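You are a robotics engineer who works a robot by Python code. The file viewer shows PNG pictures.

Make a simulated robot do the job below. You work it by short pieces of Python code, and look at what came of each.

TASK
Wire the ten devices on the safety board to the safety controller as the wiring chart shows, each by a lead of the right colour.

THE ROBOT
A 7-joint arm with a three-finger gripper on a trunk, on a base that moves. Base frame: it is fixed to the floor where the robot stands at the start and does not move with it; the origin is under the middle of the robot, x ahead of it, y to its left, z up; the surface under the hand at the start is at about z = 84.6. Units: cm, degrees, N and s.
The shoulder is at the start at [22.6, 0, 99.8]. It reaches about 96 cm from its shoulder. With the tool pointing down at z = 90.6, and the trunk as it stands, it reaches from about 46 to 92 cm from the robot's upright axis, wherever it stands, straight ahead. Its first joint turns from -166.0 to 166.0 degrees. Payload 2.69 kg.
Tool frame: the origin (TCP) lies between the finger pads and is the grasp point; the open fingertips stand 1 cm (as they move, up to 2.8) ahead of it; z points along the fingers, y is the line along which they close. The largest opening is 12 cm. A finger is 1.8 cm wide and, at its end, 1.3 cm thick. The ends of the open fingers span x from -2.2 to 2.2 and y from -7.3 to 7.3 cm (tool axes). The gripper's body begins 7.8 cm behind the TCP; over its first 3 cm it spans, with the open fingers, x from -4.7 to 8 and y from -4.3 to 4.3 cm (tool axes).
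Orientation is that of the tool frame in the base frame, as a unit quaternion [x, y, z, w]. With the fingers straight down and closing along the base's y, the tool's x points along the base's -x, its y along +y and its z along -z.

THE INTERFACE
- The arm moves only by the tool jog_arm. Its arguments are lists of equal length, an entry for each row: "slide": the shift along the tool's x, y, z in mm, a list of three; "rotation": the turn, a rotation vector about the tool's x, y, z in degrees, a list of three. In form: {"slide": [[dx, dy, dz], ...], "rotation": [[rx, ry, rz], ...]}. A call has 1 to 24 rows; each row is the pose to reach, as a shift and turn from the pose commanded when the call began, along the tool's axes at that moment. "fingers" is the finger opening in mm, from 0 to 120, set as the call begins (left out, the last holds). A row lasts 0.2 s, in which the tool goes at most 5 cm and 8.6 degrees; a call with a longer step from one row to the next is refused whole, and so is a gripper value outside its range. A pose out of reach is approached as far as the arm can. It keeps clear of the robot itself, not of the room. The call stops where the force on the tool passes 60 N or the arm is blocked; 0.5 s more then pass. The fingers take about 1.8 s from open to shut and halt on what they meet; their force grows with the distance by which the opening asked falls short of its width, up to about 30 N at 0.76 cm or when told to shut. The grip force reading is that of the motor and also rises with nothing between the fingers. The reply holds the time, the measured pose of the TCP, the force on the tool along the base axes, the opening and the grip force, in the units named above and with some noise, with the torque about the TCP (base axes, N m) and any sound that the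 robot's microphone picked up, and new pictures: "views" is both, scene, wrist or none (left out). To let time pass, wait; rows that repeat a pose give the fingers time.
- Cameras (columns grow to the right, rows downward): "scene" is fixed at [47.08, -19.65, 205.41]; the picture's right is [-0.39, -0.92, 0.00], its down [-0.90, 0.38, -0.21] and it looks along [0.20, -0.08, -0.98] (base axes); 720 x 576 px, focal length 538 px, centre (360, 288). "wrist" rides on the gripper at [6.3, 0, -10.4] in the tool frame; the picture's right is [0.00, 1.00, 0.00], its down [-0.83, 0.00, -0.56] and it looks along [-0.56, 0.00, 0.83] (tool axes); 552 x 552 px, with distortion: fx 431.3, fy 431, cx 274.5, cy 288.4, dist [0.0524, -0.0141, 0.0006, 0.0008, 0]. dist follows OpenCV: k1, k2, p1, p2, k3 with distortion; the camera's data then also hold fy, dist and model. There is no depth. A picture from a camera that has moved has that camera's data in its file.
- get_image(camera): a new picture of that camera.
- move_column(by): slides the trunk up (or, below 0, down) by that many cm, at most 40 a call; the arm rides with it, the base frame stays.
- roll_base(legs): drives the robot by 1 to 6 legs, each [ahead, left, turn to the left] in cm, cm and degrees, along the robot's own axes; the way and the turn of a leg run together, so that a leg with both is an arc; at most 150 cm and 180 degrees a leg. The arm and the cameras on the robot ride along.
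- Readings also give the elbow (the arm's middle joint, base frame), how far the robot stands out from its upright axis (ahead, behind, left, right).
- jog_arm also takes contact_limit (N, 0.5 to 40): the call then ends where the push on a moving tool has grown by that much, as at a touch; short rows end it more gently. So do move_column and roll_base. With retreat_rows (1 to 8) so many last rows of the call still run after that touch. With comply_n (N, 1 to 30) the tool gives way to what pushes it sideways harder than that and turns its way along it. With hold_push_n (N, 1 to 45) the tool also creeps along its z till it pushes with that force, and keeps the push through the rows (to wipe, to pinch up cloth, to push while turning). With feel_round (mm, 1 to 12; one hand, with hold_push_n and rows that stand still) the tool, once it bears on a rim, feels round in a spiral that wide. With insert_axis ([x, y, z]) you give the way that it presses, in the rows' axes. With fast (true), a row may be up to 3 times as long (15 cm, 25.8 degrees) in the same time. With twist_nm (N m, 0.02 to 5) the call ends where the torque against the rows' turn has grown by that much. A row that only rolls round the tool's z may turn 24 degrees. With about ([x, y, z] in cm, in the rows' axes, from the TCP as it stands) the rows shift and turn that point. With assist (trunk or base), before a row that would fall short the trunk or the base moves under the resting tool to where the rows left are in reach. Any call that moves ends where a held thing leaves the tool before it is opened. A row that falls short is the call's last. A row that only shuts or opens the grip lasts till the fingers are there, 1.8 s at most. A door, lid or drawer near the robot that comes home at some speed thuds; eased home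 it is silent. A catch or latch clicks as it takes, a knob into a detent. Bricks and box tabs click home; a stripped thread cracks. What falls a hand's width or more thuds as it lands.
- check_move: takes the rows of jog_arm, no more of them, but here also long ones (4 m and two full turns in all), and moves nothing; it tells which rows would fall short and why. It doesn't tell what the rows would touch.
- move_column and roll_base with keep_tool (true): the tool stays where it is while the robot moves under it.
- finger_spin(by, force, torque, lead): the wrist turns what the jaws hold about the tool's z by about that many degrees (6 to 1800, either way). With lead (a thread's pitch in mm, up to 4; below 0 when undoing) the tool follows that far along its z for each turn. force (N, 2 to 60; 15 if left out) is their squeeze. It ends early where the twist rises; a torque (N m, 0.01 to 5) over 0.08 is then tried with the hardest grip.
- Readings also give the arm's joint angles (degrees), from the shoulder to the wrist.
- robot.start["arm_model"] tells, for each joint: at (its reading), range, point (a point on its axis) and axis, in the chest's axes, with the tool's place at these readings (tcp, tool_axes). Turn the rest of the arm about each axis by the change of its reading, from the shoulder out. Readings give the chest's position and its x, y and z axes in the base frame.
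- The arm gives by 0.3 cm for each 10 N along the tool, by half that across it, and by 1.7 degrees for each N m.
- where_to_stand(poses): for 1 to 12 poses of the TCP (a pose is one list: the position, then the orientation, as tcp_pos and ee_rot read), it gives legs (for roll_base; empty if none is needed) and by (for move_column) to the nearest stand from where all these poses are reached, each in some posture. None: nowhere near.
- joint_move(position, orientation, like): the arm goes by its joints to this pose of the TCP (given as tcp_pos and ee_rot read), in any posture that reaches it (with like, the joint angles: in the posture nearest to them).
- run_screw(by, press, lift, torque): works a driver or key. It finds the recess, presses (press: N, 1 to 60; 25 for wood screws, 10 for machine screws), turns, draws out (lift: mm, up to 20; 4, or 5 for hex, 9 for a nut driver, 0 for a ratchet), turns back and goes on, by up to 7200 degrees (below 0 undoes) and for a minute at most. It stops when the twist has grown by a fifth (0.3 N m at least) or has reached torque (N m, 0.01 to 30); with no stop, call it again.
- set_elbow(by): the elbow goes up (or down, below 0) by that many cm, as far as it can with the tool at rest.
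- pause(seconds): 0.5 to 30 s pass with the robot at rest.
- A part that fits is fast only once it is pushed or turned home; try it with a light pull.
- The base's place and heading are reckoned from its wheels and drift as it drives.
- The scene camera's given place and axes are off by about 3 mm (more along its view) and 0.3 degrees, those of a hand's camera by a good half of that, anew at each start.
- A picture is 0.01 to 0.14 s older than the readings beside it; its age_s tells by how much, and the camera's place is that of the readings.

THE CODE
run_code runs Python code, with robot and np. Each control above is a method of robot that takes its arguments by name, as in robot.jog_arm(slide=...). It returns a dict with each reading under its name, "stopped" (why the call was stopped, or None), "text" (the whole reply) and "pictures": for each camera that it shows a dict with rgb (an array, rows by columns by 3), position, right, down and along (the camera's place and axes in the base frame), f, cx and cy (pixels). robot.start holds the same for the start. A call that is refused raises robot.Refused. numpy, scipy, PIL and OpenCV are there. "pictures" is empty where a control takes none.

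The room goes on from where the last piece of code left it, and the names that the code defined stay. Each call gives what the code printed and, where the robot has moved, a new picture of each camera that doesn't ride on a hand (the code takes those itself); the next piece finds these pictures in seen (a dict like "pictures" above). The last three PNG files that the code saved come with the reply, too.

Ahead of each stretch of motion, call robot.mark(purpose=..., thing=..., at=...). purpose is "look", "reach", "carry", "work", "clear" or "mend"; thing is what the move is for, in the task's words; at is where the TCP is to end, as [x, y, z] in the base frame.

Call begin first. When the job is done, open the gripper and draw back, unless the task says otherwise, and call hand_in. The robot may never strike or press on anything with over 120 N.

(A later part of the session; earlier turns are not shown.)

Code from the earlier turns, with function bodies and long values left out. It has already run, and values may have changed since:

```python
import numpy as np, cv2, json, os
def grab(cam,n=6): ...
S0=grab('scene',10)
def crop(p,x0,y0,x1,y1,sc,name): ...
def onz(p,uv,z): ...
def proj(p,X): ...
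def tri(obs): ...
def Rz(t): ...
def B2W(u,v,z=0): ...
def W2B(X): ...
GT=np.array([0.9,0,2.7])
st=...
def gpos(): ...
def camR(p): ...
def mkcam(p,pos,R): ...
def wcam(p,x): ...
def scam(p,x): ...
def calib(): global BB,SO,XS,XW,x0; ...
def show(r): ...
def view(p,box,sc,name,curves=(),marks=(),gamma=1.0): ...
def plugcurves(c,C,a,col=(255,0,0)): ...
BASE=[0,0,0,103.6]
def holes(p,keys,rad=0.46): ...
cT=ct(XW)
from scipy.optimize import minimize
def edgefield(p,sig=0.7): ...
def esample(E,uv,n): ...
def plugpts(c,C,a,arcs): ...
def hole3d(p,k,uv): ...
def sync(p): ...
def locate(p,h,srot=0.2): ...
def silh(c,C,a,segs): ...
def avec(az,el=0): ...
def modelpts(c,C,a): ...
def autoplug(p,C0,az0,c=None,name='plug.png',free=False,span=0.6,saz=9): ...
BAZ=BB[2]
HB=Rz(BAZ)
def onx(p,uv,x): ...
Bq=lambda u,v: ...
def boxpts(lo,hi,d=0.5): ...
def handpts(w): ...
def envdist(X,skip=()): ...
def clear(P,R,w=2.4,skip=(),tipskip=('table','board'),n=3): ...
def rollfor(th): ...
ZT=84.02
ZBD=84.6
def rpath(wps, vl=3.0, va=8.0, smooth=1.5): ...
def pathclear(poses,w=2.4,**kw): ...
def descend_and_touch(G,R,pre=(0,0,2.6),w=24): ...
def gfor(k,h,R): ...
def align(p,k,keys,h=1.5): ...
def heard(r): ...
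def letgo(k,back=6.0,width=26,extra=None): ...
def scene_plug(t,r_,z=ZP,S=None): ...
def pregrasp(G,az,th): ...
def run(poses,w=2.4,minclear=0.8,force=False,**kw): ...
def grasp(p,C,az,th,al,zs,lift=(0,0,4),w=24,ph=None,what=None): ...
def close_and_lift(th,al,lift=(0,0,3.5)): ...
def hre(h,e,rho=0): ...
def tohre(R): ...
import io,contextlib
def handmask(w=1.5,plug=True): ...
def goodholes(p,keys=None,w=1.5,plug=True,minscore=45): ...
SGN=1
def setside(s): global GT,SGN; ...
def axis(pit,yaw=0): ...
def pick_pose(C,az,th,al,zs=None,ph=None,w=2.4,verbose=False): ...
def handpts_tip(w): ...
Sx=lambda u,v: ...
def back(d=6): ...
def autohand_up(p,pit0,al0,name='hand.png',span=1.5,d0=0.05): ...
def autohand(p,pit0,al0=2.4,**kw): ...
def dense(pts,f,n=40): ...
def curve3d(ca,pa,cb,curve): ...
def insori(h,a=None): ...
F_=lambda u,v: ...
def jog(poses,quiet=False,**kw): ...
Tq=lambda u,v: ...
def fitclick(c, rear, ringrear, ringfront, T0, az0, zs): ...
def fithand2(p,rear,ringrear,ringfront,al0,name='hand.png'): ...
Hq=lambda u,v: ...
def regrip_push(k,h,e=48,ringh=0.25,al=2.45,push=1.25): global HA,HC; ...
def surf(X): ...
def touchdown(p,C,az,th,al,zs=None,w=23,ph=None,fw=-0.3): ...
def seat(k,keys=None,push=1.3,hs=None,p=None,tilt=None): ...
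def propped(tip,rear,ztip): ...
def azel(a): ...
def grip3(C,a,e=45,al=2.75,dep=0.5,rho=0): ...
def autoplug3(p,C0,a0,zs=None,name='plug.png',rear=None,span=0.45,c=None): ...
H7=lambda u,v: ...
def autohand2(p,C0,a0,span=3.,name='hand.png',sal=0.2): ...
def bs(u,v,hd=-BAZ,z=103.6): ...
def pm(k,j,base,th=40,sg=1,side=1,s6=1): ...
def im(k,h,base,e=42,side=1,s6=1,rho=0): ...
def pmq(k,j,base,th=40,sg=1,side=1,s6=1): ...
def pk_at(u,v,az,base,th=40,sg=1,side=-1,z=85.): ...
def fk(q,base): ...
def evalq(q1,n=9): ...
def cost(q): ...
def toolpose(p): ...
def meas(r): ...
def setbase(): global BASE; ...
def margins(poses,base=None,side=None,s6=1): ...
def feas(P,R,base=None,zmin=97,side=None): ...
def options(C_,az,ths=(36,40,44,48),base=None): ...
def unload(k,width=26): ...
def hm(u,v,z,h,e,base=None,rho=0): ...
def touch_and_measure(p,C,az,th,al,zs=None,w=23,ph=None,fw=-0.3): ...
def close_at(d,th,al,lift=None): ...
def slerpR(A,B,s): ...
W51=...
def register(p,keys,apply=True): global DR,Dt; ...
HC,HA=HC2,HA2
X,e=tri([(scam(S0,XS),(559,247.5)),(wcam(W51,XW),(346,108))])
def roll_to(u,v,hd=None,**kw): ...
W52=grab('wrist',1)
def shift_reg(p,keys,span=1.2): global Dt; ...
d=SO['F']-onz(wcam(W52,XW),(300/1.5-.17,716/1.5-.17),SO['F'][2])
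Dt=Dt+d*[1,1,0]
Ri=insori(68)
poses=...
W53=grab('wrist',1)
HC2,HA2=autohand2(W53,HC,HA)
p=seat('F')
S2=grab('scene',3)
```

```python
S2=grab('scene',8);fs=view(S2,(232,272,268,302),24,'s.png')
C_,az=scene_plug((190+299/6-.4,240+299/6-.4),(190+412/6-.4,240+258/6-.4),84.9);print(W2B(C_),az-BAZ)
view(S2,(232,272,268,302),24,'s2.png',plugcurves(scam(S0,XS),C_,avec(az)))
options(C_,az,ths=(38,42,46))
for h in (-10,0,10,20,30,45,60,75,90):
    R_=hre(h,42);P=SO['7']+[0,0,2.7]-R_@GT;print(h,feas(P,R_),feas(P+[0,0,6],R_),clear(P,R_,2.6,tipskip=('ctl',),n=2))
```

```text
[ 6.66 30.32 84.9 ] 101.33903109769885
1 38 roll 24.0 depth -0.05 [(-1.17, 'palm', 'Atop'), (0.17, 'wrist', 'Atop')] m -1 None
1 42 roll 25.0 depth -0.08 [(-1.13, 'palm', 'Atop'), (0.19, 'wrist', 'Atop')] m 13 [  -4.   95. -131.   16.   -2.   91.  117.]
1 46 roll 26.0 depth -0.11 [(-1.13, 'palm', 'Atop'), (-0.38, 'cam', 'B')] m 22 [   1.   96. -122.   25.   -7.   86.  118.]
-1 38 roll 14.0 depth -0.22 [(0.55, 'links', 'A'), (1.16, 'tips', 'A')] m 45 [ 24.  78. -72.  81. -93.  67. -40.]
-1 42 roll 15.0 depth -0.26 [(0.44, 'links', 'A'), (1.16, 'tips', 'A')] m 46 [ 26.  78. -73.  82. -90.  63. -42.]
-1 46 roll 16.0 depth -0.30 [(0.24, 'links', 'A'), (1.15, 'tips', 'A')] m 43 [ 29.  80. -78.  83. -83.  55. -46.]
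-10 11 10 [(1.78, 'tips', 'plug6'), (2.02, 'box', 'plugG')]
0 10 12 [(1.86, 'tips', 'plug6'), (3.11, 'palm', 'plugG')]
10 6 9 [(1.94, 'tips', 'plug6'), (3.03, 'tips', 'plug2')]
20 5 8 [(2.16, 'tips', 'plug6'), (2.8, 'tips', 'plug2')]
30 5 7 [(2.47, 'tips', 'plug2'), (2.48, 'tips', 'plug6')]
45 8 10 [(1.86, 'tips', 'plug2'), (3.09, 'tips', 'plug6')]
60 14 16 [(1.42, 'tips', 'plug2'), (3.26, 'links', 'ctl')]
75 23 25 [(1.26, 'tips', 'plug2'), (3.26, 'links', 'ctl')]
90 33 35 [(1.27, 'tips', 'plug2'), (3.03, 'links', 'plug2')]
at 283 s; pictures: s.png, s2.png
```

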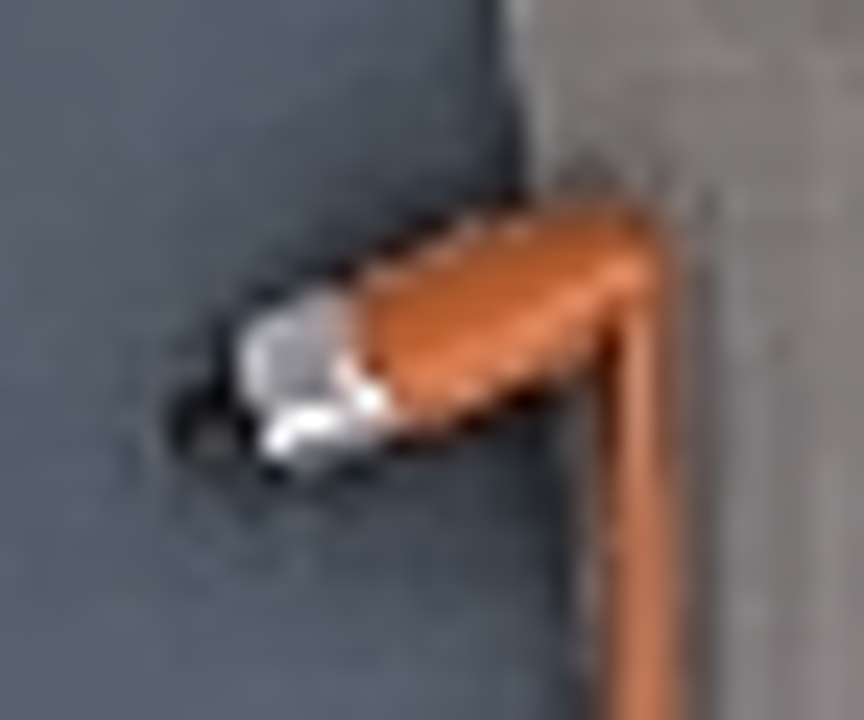

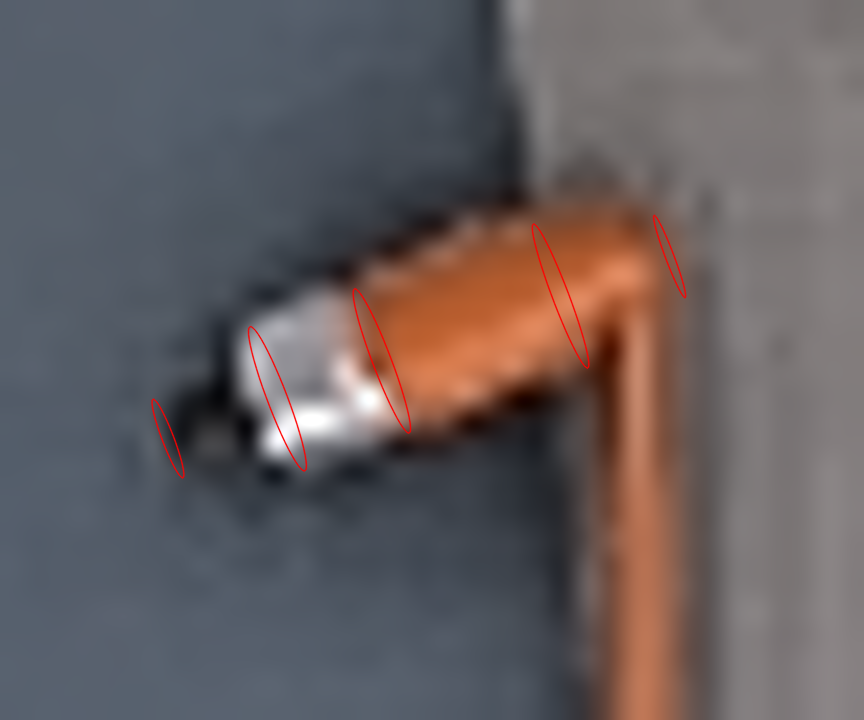

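```python
def surf(X):
    B=W2B(X);on=(B[...,1]>-26.55)&(B[...,1]<27.7)&(np.abs(B[...,0])<20.6);return np.where(on,ZBD,ZT)
def pick3(C,a,e,al,w=2.3,rhos=np.arange(-6,30,1.),maxdep=0.5,pen=0.004,verbose=True):
    best_=None
    for rho in rhos:
        G0,R=grip3(C,a,e,al,0,rho*SGN);n=grip3(C,a,e,al,1,rho*SGN)[0]-G0;d=maxdep
        for ww in (w,1.5):
            X=G0+(handpts_tip(ww)-GT)@R.T;d=min(d,((X[:,2]-surf(X))/(-n[2])).min())
        if best_ is None or d-pen*abs(rho)>best_[0]: best_=(d-pen*abs(rho),d,rho,G0+n*d,R)
    if verbose: print('roll',best_[2],'depth %.2f'%best_[1])
    return best_[3],best_[4]
a_=avec(az+1,-14);C_=onz(scam(S0,XS),fs(268,385),84.75);print(W2B(C_))
unload('F');Gb=gpos()-6*st['R'][:,2];Rb=st['R']
setside(-1);G,R=pick3(C_,a_,45,2.45);print(W2B(G),clear(G-R@GT,R,2.3,n=3),feas(G-R@GT,R),tohre(R))
Rv=grip3(C_,a_,42,2.45,0,-6)[1]
poses=rpath([(gpos()-5*st['R'][:,2],st['R']),(B2W(-9,21,100),slerpR(Rb,Rv,0.4)),(B2W(1,26,98),slerpR(Rb,Rv,0.9)),(G+[0,0,6]-1.5*avec(az),Rv)],vl=3.0)
robot.mark(purpose='reach',thing='orange lead, second plug (for port 7)',at=[float(v) for v in np.round(G-R@GT,1)])
r=run(poses,w=2.6,minclear=0.2)
if r:
    W54=grab('wrist',1);view(W54,(0,0,552,552),2,'w.png',plugcurves(wcam(W54,XW),C_,a_))
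```

```text
[ 6.84 30.42 84.75]
t 283.9 tcp [60.15, -12.97, 91.56] F [-1.1, 1.2, 4.0] T [0.11, -0.01, 0.02] grip 1.5 29.7 q [48.6, 90.6, -81.8, 137.5, -117.0, 55.4, 43.7] elb [45.33, -63.51, 102.98]
   err [ 0.05  0.   -0.02] [ 0.38 -0.05 -0.26]
roll 12.0 depth 0.26
[ 7.41 28.05 85.1 ] [(1.36, 'links', 'A'), (1.76, 'tips', 'A'), (3.16, 'palm', 'Atop')] 40 [ 86.5  57.4 -22. ]
14 rows; clear (0.42, 'tips', 'Ftop', 0) margins [7, 6, 10, 16, 23, 32, 34, 34, 30, 31, 31, 31, 31, 31]
every row is in reach
t 288.2 tcp [82.14, -9.94, 93.59] F [-1.4, 1.0, 0.4] T [-0.01, 0.0, -0.01] grip 2.6 0.1 q [15.4, 96.0, -79.0, 63.4, -75.4, 78.1, -42.8] elb [54.25, -44.75, 106.49]
   err [-0.06 -0.05 -0.3 ] [-0.25 -0.04  0.02]
at 288 s; pictures: scene, w.png
```

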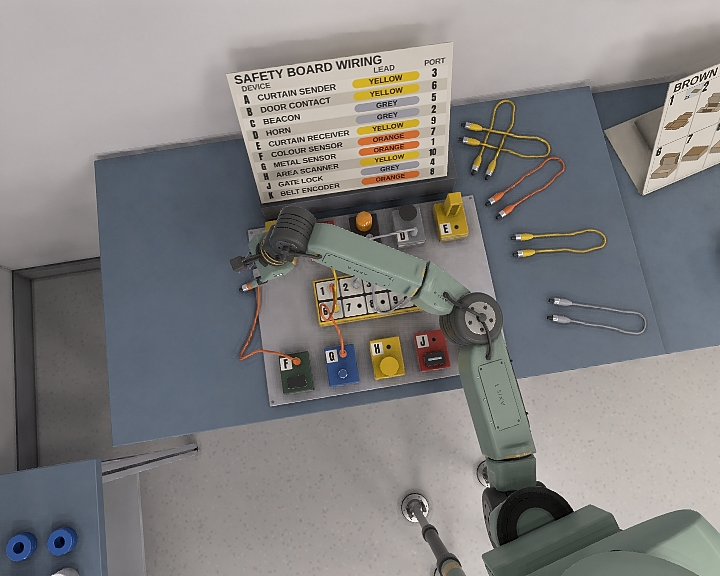

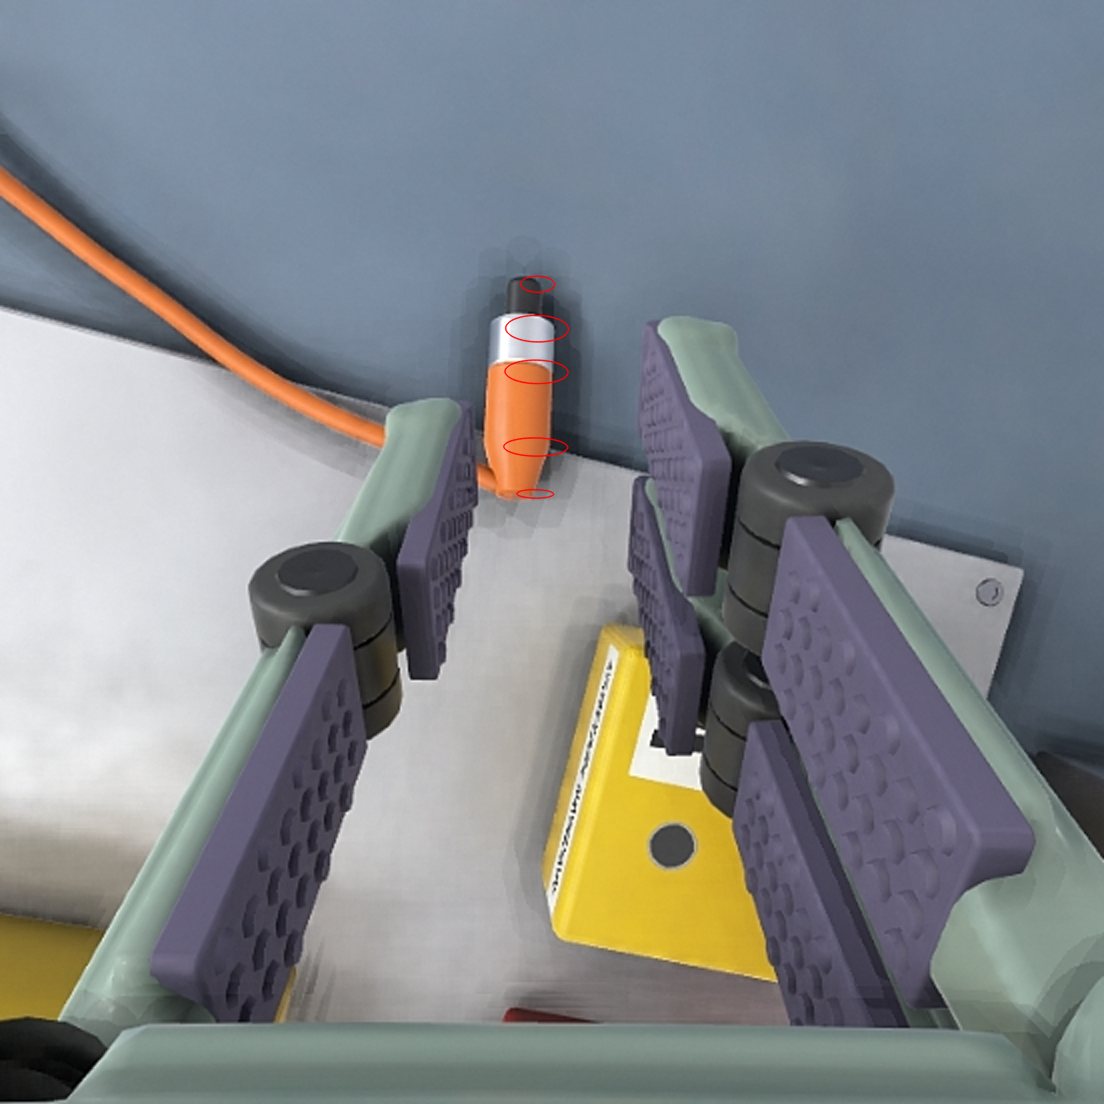

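```python
shift_reg(W54,['A']);c=wcam(W54,XW)
Wc=lambda u,v:np.array([u/2-.25,v/2-.25])
print('edge',[W2B(onz(c,Wc(*uv),ZBD)) for uv in ((0,306),(380,406),(600,461),(1020,568))])
C0=onz(c,Wc(523,325),84.75);C3,a3=autoplug3(W54,C0,avec(az,-13.5),zs=ZT,span=0.3)
G,R=pick3(C3,a3,45,2.45);X=G+(handpts_tip(2.3)-GT)@R.T;X=X[X[:,2]<86.0]
view(W54,(200,120,330,280),6,'w.png',marks=[(proj(c,X),(255,0,0))]);
```

```text
A off [-0.1   0.13] score 96 [335.54 422.57]

shift [ 0.1  -0.13  0.  ]
edge [array([-4.5 , 27.64, 84.6 ]), array([ 3.85, 27.67, 84.6 ]), array([ 9.23, 27.73, 84.6 ]), array([20.36, 27.76, 84.6 ])]
plug ring front [ 6.64 30.26 84.73] az 100.1 el -13.8 shift [-0.05  0.05 -1.24 -0.26  0.01] score 8.36
roll 12.0 depth 0.22
at 288 s; pictures: plug.png, w.png
```

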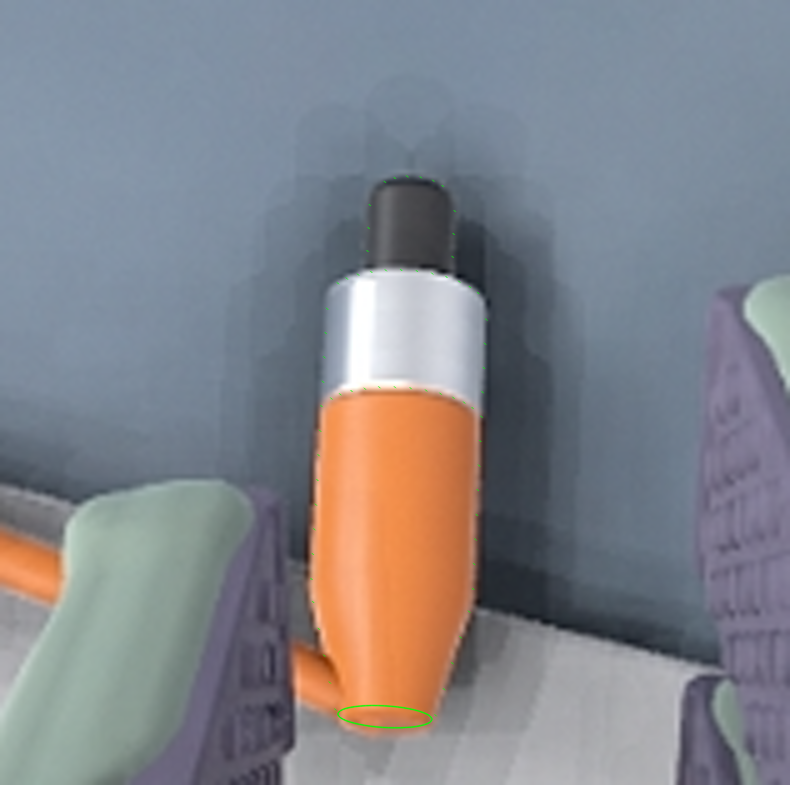

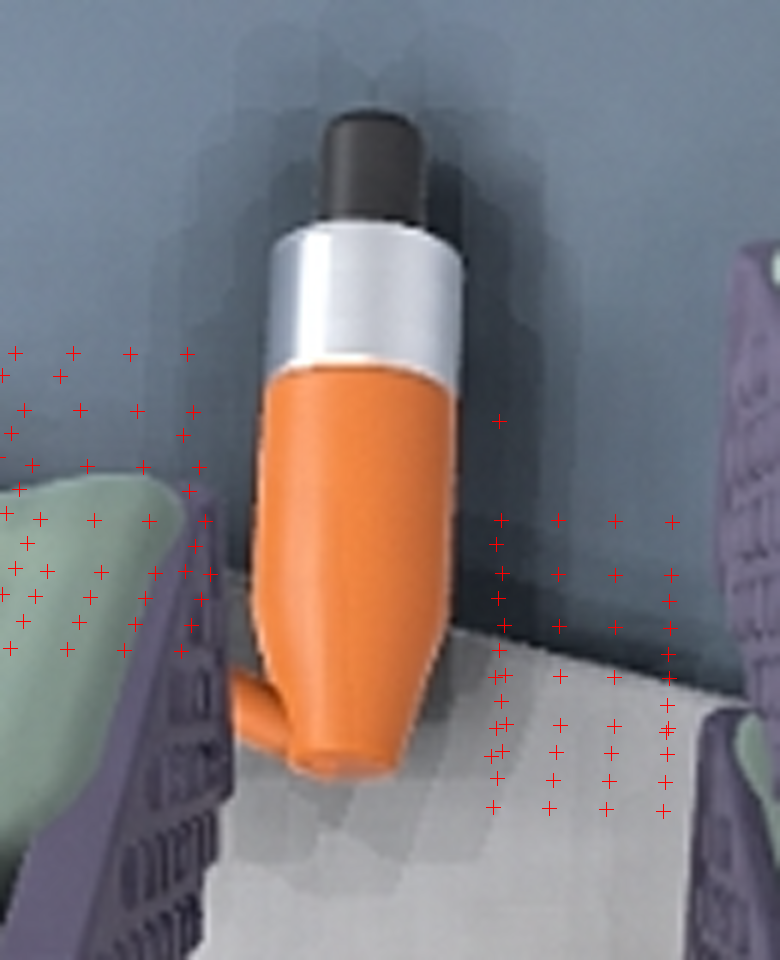

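```python
def touch3(p,C,a,e,al,w=23,fw=0.0,**kw):
    sync(p);G,R=pick3(C,a,e,al,w/10,**kw)
    q=descend_and_touch(G,R,pre=np.array([0,0,2.4])+fw*avec(azel(a)[0]),w=w)
    if q is None: return None
    view(q,(170,100,390,320),4,'touch.png',plugcurves(wcam(q,XW),C,a));return q
q=touch3(W54,C3,a3,45,2.45,w=22,fw=0.3)
C4,a4=autoplug3(q,C3,a3,zs=ZT,span=0.15);Pc,Rc=toolpose(q);d=C4-(Pc+Rc@GT);print('along %.2f lat %.2f'%(d@a4,d@Rc[:,1]),Rc.T@a4)
```

```text
roll 12.0 depth 0.22
clear (1.43, 'links', 'A', 4) margin 33
every row is in reach
t 289.5 tcp [81.65, -8.54, 88.01] F [0.0, -0.4, 0.6] T [0.02, 0.03, 0.01] grip 2.2 0.0 q [20.2, 90.7, -82.0, 75.0, -82.3, 66.1, -38.9] elb [54.08, -47.9, 102.76]
   err [ 0.11 -0.04 -0.16] [ 0.08 -0.17 -0.04]
t 291.3 tcp [81.67, -8.77, 87.87] F [-0.4, -0.3, 0.5] T [0.01, 0.02, -0.02] grip 2.2 0.0 q [20.2, 90.4, -82.1, 75.0, -82.4, 66.0, -39.0] elb [53.81, -47.74, 102.86]
   extra {'stopped in row 6': "the force on the tool changed by as much as was asked; the commanded pose now lies on the row's line, as far along as the tool got"} 
   err [ 0.13 -0.27  0.5 ] [ 0.17 -0.05 -0.16]
grip point - plan [ 0.08 -0.12  0.17] [0.   0.   0.16]
plug ring front [ 6.96 30.35 84.77] az 99.4 el 0.3 shift [-0.01 -0.32 -0.66 14.03 -0.3 ] score 6.31
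along 2.57 lat 0.22 [0.85 0.06 0.52]
at 291 s; pictures: scene, touch.png, plug.png
```

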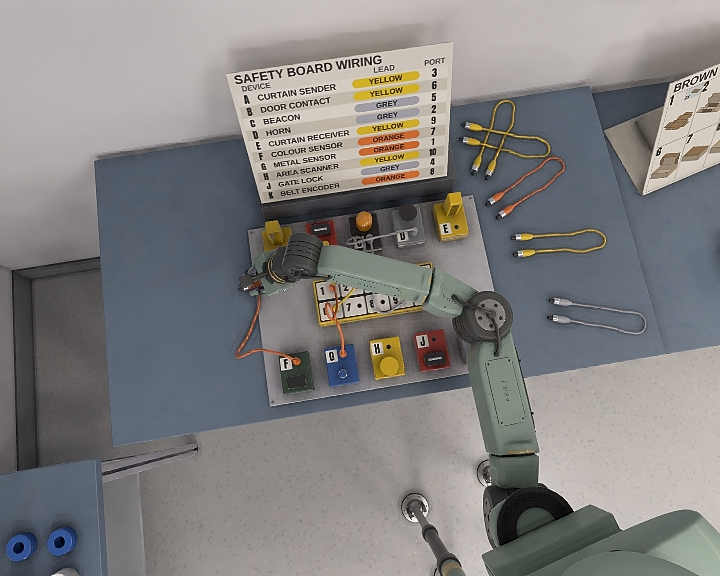

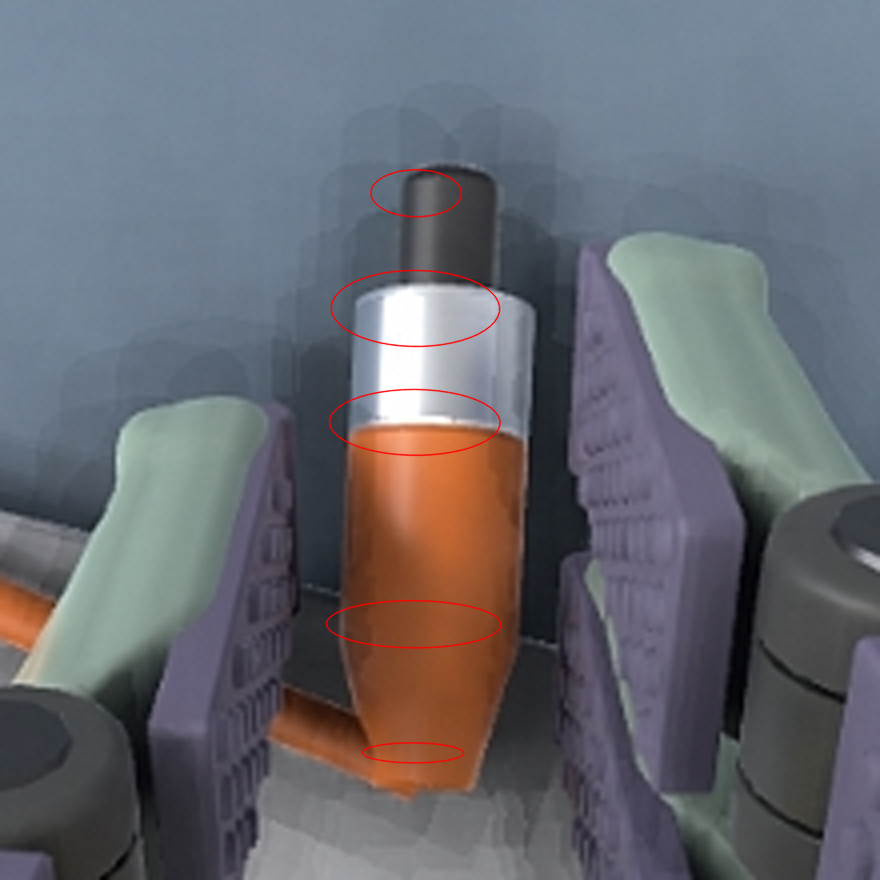

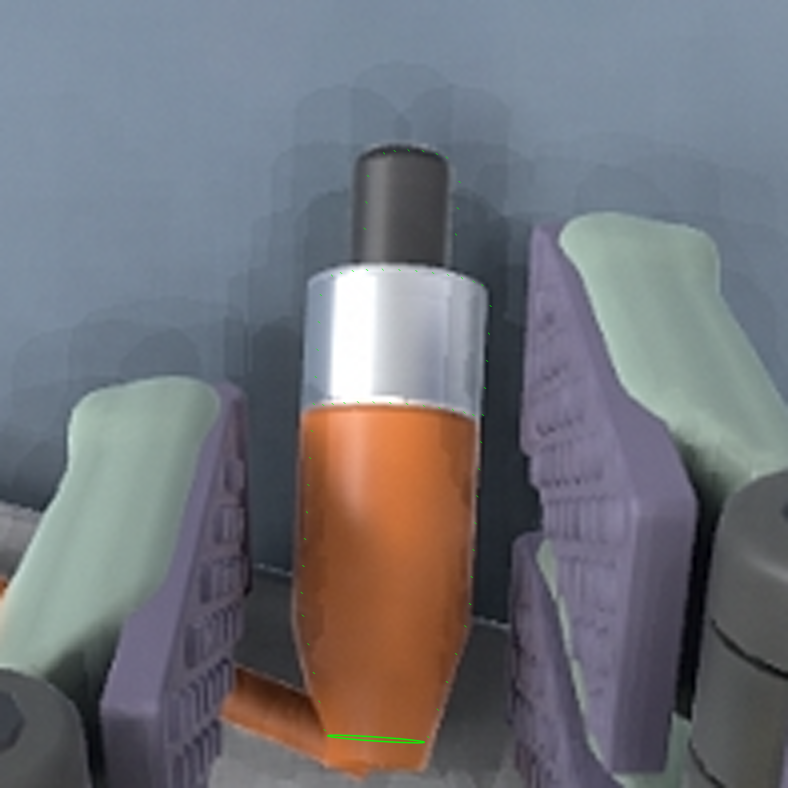

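```python
def fitup(p,C0,a0,c=None,sel=8,name='plug.png'):
    c=wcam(p,XW) if c is None else c;E=edgefield(p);az0,el0=azel(a0);h0=avec(az0);l0=avec(az0+90)
    def un(x):
        a=avec(az0+x[2],el0+x[3]);return C0-1.5*a0+x[0]*h0+x[1]*l0+[0,0,x[4]]+1.5*a,a
    def pts(x):
        C,a=un(x);u1,n1=silh(c,C,a,[(-2.7,.745,-0.1,.745,12),(0.3,.4,0.95,.4,5),(-3.9,.46,-3.1,.66,4)]);u2,n2=plugpts(c,C,a,[(0,.745,-60,60,12),(-1.1,.745,-60,60,12),(1.2,.34,-60,60,8),(-4,.43,-60,60,6)]);return np.vstack([u1,u2]),np.vstack([n1,n2])
    cost=lambda x:-esample(E,*pts(x)).mean()+0.05*(x[3]/sel)**2
    cand=sorted([(cost([i,j,0,l,z]),i,j,l,z) for i in np.arange(-.3,.31,.06) for j in np.arange(-.24,.25,.06) for l in (-8,0,8) for z in (-.3,0,.3,.6)])[:6]
    s=min([minimize(cost,[i,j,0,l,z],method='Nelder-Mead',options=dict(xatol=3e-3,fatol=1e-3,initial_simplex=np.array([i,j,0,l,z])+np.vstack([np.zeros(5),np.diag([.05,.04,1.5,3,.15])]))) for _,i,j,l,z in cand],key=lambda s:s.fun)
    C,a=un(s.x);print('plug ring front',W2B(C),'az %.1f el %.1f'%(azel(a)[0]-BAZ,azel(a)[1]),'score %.2f'%-s.fun)
    uv,n=pts(s.x);m=uv.mean(0);R_=max(np.ptp(uv,axis=0))/2+20
    view(p,(m[0]-R_,m[1]-R_,m[0]+R_,m[1]+R_),max(2,int(450/R_)),name,curves=[(np.vstack([q,q+.2]),(0,255,0)) for q in uv],gamma=.8);return C,a
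C4,a4=fitup(q,C4,a4);d=C4-(Pc+Rc@GT);print('along %.2f lat %.2f'%(d@a4,d@Rc[:,1]),Rc.T@a4,W2B(Pc+Rc@GT))
view(q,(120,150,330,330),5,'touch.png',gamma=.7);
```

```text
plug ring front [ 6.79 30.09 85.38] az 98.8 el -7.8 score 7.14
along 2.31 lat 0.13 [0.77 0.04 0.64] [ 7.22 27.78 85.27]
at 291 s; pictures: plug.png, touch.png
```

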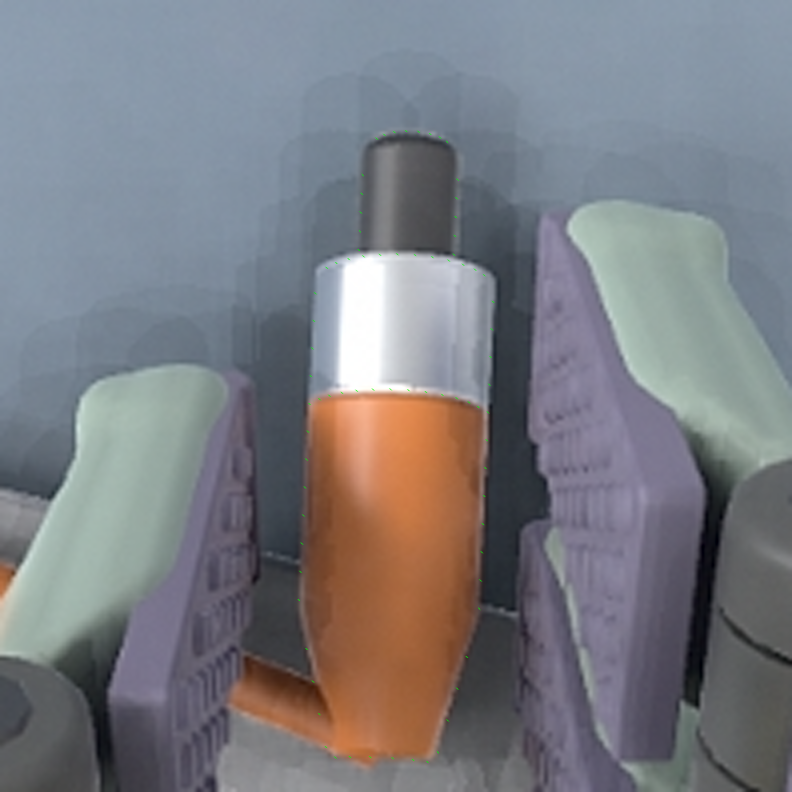

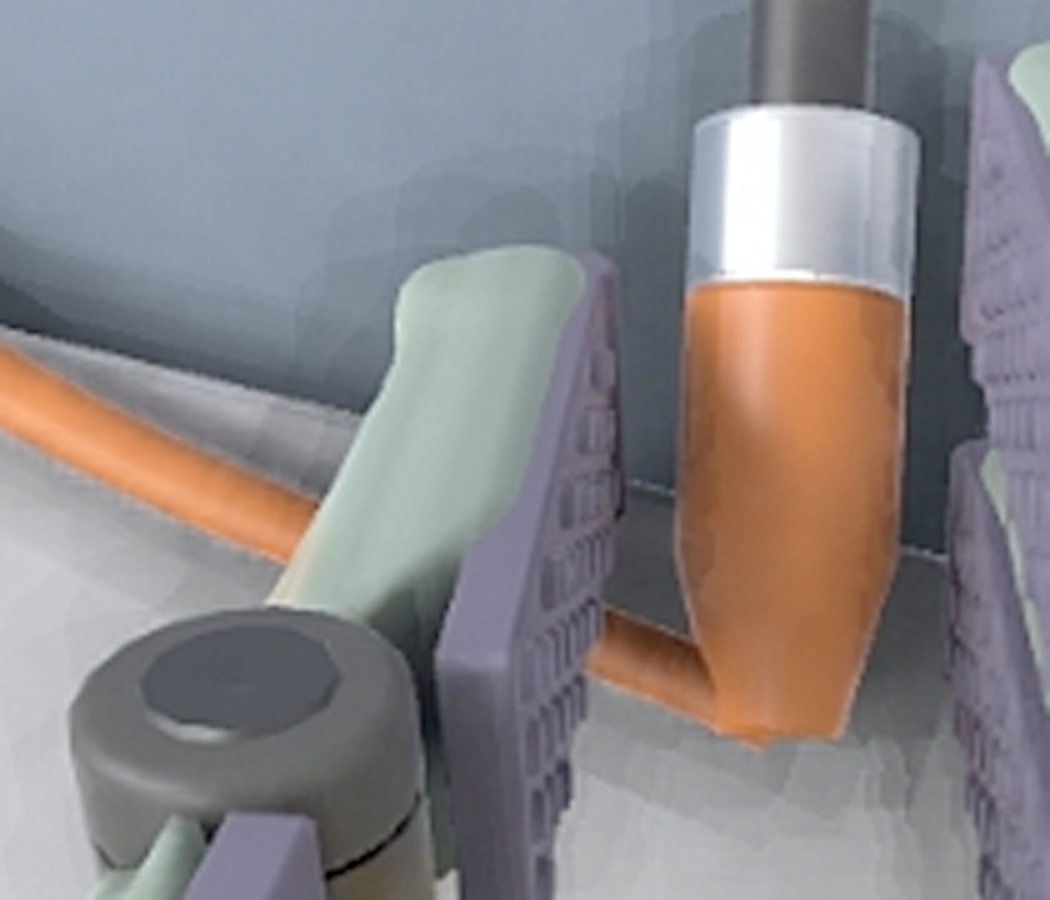

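```python
robot.mark(purpose='carry',thing='orange lead, second plug to port 7',at=[float(v) for v in np.round(SO['7']+[0,0,4],1)])
r=jog([(st['P'],st['R'])],fingers=0)
W55=grab('wrist',1);Pc,Rc=toolpose(W55)
def fithand_up(p,pit0,al0,d0=0.15,sel=8):
    a=axis(pit0);n=np.array([-a[2],0,a[0]]);C0=GT+a*al0-n*d0;E=edgefield(p)
    def un(x):
        a=axis(x[0],x[1]);n=np.array([-a[2],0,a[0]]);return GT+a*x[2]-n*x[3]+[0,x[4],0],a
    def pts(x):
        C,a=un(x);u1,n1=silh(cT,C,a,[(-1.6,.745,-0.1,.745,8),(0.3,.4,0.95,.4,5),(-3.9,.46,-3.1,.66,4)]);u2,n2=plugpts(cT,C,a,[(0,.745,-60,60,12),(-1.1,.745,-60,60,12),(1.2,.34,-60,60,8),(-4,.43,-60,60,6)]);return np.vstack([u1,u2]),np.vstack([n1,n2])
    cost=lambda x:-esample(E,*pts(x)).mean()+0.05*((x[0]-pit0)/sel)**2+0.1*((x[3]-d0)/0.12)**2
    cand=sorted([(cost([pi,ya,al,d0,0.02]),pi,ya,al) for pi in pit0+np.array([-1,-.5,0,.5,1])*sel for ya in (-3,-1.5,0,1.5,3) for al in np.arange(al0-.4,al0+.4,.04)])[:6]
    s=min([minimize(cost,[pi,ya,al,d0,0.02],method='Nelder-Mead',options=dict(xatol=3e-3,fatol=1e-3,initial_simplex=np.array([pi,ya,al,d0,0.02])+np.vstack([np.zeros(5),np.diag([2,.6,.04,.06,.025])]))) for _,pi,ya,al in cand],key=lambda s:s.fun)
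    C,a=un(s.x);print('in hand (up): pitch %.1f yaw %.1f along %.2f depth %.2f y %.2f'%tuple(s.x),'score %.2f'%-s.fun,C)
    view(p,(225,130,335,320),5,'hand.png',curves=[(np.vstack([q,q+.3]),(0,255,0)) for q in pts(s.x)[0]],gamma=0.8);return C,a
HC,HA=fithand_up(W55,37,2.3)
S2=grab('scene',3);fs=view(S2,(220,240,350,370),8,'s.png')
```

```text
t 292.0 tcp [81.68, -8.78, 87.9] F [1.5, 0.0, 0.9] T [0.02, -0.04, -0.03] grip 1.51 29.7 q [20.2, 90.5, -82.1, 75.0, -82.4, 66.0, -39.0] elb [53.81, -47.74, 102.86]
   extra {'mean force': [0.2, -0.06, 0.43]} 
   err [ 0.14 -0.28 -0.09] [ 0.14 -0.22 -0.13]
in hand (up): pitch 39.8 yaw -1.9 along 2.33 depth 0.21 y 0.03 score 6.93 [ 1.03 -0.05  4.03]
at 292 s; pictures: scene, hand.png, s.png
```

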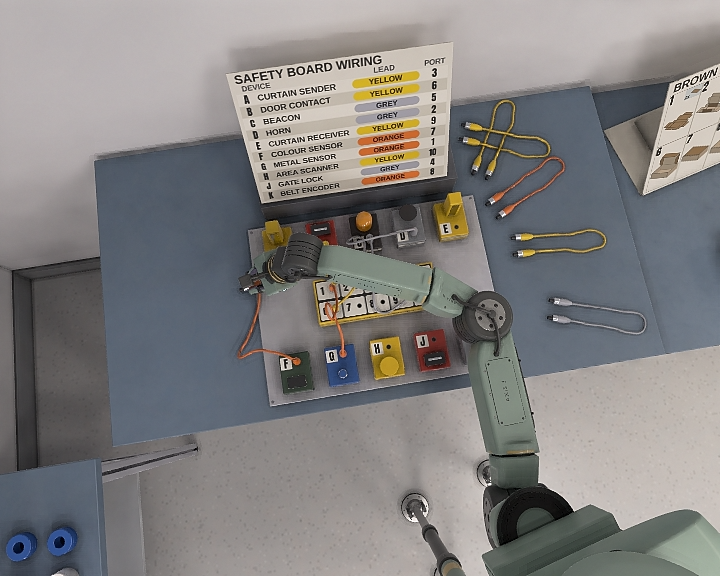

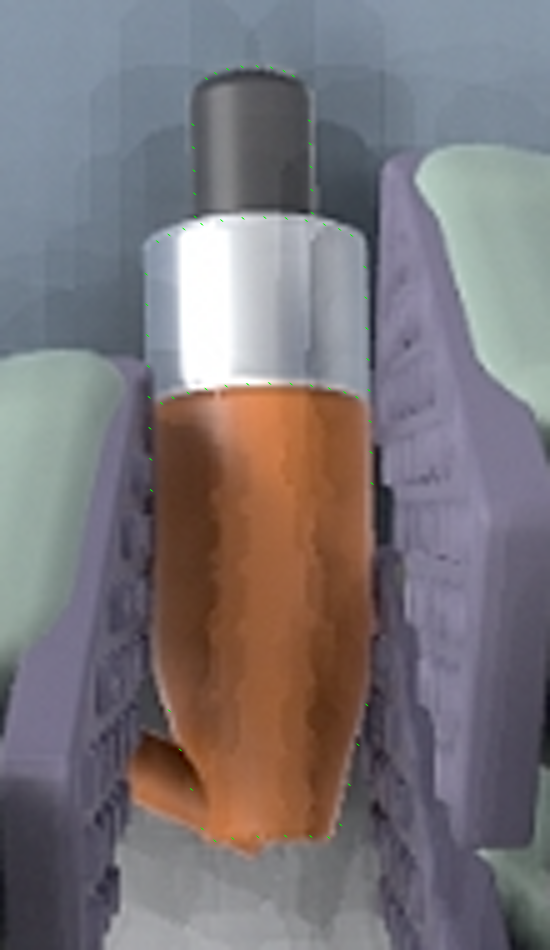

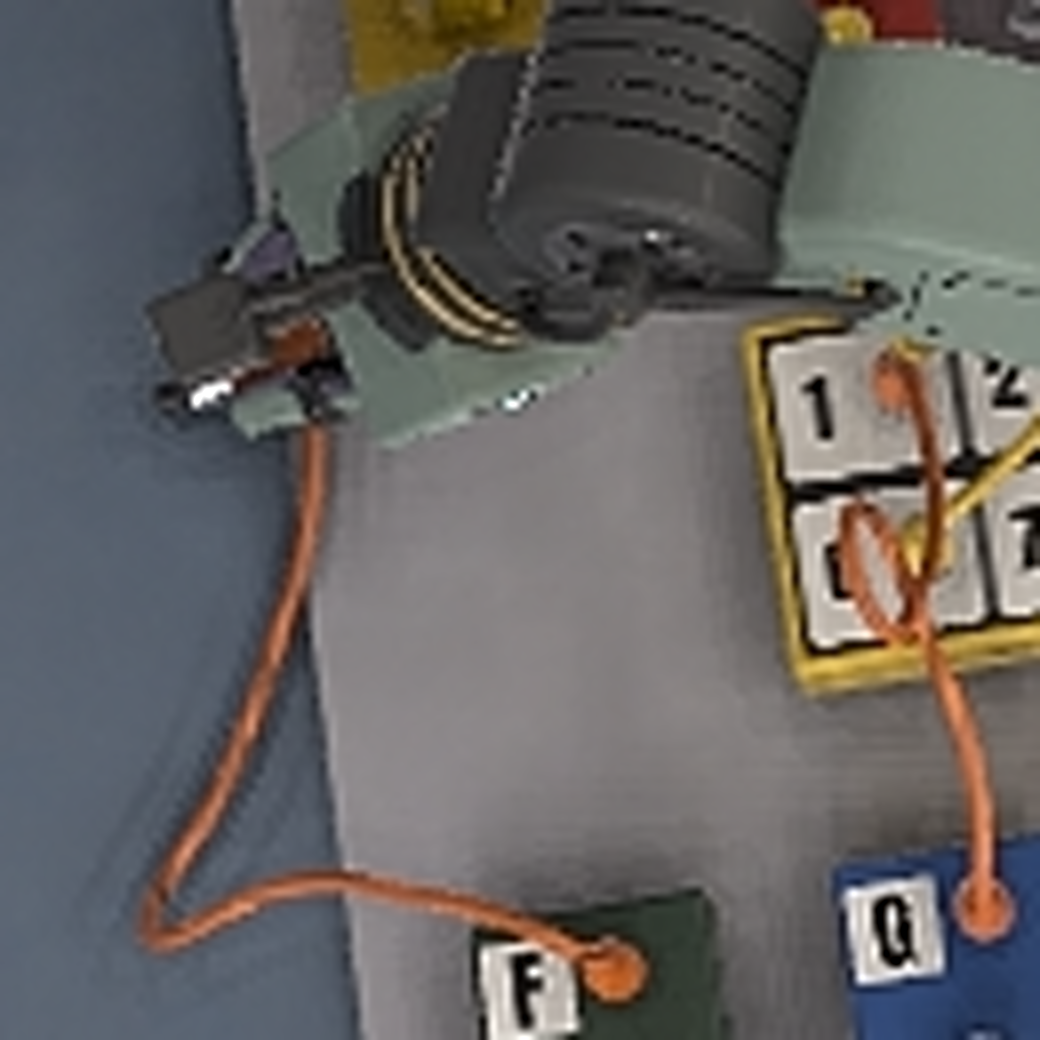

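```python
sc=scam(S0,XS)
# wrist view W51 was taken under an earlier drift estimate: relocate it by its holes
hs51={'E':[401.97,206.7],'J':[214.39,136.03],'H':[216.88,72.83],'7':[288.44,42.01],'8':[288.44,73.37],'9':[288.77,105.9],'K':[211.42,204.42]}
P51,R51=locate(W51,{k:np.array(v) for k,v in hs51.items()});c51=mkcam(W51,P51+R51@cT['position'],R51@camR(cT))
T3=lambda u,v:np.array([140+(u+.5)/3-.5,(v+.5)/3-.5])
wc=np.array([T3(*q) for q in ((770,168),(720,170),(680,162),(620,150),(560,143),(500,145),(450,155),(415,172),(397,200),(393,225),(400,250),(425,270),(460,277),(490,283),(540,303),(565,320),(571,345),(566,365))])
from scipy.interpolate import splprep,splev
def dense(pts,n=600):
    t,_=splprep(np.array(pts).T,s=0,k=2);return np.array(splev(np.linspace(0,1,n),t)).T
T6=lambda u,v:np.array([245+(u+.5)/6-.5,205+(v+.5)/6-.5])
scv=dense([T6(*q) for q in ((760,215),(764,300),(762,400),(764,480),(772,560),(786,610),(812,638),(848,645),(890,628),(940,590),(1000,535),(1050,475),(1080,420),(1093,380))])
X=curve3d(c51,wc[2:],sc,scv)
```

```text
locate shift [-0.18  0.39  0.05  0.06  0.    0.01] res 0.21
[ 7.82  0.29 91.65] 0.1
[ 5.17  0.79 91.75] 0.1
[ 2.55  1.21 91.65] 0.1
[-0.05  1.49 91.2 ] 0.0
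[-2.25  1.54 90.55] 0.1
[-4.   -4.68 96.05] 0.0
[-4.66 -2.96 92.75] 0.0
[-4.77 -0.63 88.75] 0.0
[-4.45 -2.5  89.35] 0.0
[-3.12  0.64 84.45] 0.0
[-2.03 -7.08 93.15] 0.1
[-0.91 -8.39 94.4 ] 0.1
[ 0.98 -9.91 95.15] 0.1
[  2.   -10.43  94.85] 0.1
[  2.4  -10.69  93.7 ] 0.1
[  2.37 -10.76  92.55] 0.1
at 292 s; pictures: none, as the robot has not moved
```

```python
HA=axis(38.5,-1.9);HC=GT+HA*2.33-np.array([-HA[2],0,HA[0]])*0.2+[0,0.03,0]
sync(W55);Ri=insori(88);print(tohre(Ri),clear(SO['7']-Ri@HC,Ri,1.5,n=5))
wps=[(gpos()+HB@[-0.5,0.5,4],st['R']),(B2W(1,24,100),hre(88,50,45)),(B2W(-4,14,108),hre(92,42,125)),(B2W(-3.3,5.3,104),Ri),(gfor('7',3.0,Ri),Ri)]
poses=rpath(wps,vl=3.2,va=8.4);print(len(poses))
r=run(poses,w=1.5,minclear=0.5)
if r:
    W56=grab('wrist',1);crop(W56,0,0,552,552,2,'w.png');S2=grab('scene',2);fs=view(S2,(240,230,440,390),6,'s.png');HC2,HA2=fithand_up(W56,38.5,2.33,0.2,sel=4)
```

```text
[  89.5   38.5 -177.6] [(-0.07, 'tips', 'ctl'), (1.78, 'tips', 'plug2'), (2.59, 'links', 'ctl'), (2.65, 'cam', 'plug5'), (3.09, 'cam', 'ctl')]
30
30 rows; clear (2.13, 'tips', 'plug2', 29) margins [40, 38, 36, 36, 36, 36, 35, 34, 34, 34, 34, 34, 34, 33, 33, 33, 34, 35, 35, 35, 36, 37, 36, 31, 28, 25, 26, 27, 29, 29]
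every row is in reach
t 295.6 tcp [71.73, -17.06, 106.25] F [0.9, -0.2, 0.1] T [-0.06, -0.01, -0.02] grip 1.51 29.9 q [42.6, 104.1, -71.7, 93.9, -56.7, 66.0, 68.4] elb [46.46, -59.74, 112.08]
   err [ 0.1   0.05 -0.23] [-0.07  0.15  0.25]
t 299.2 tcp [66.87, -30.29, 94.8] F [0.2, 0.3, 0.5] T [0.04, 0.0, 0.01] grip 1.51 30.1 q [70.6, 104.1, -87.8, 114.1, -40.3, 45.6, 134.2] elb [33.61, -70.66, 110.94]
   err [ 0.02  0.15 -0.3 ] [-0.07  0.22 -0.18]
in hand (up): pitch 37.3 yaw -2.2 along 2.34 depth 0.23 y 0.02 score 7.94 [ 1.1  -0.07  3.94]
at 299 s; pictures: scene, w.png, s.png, hand.png
```

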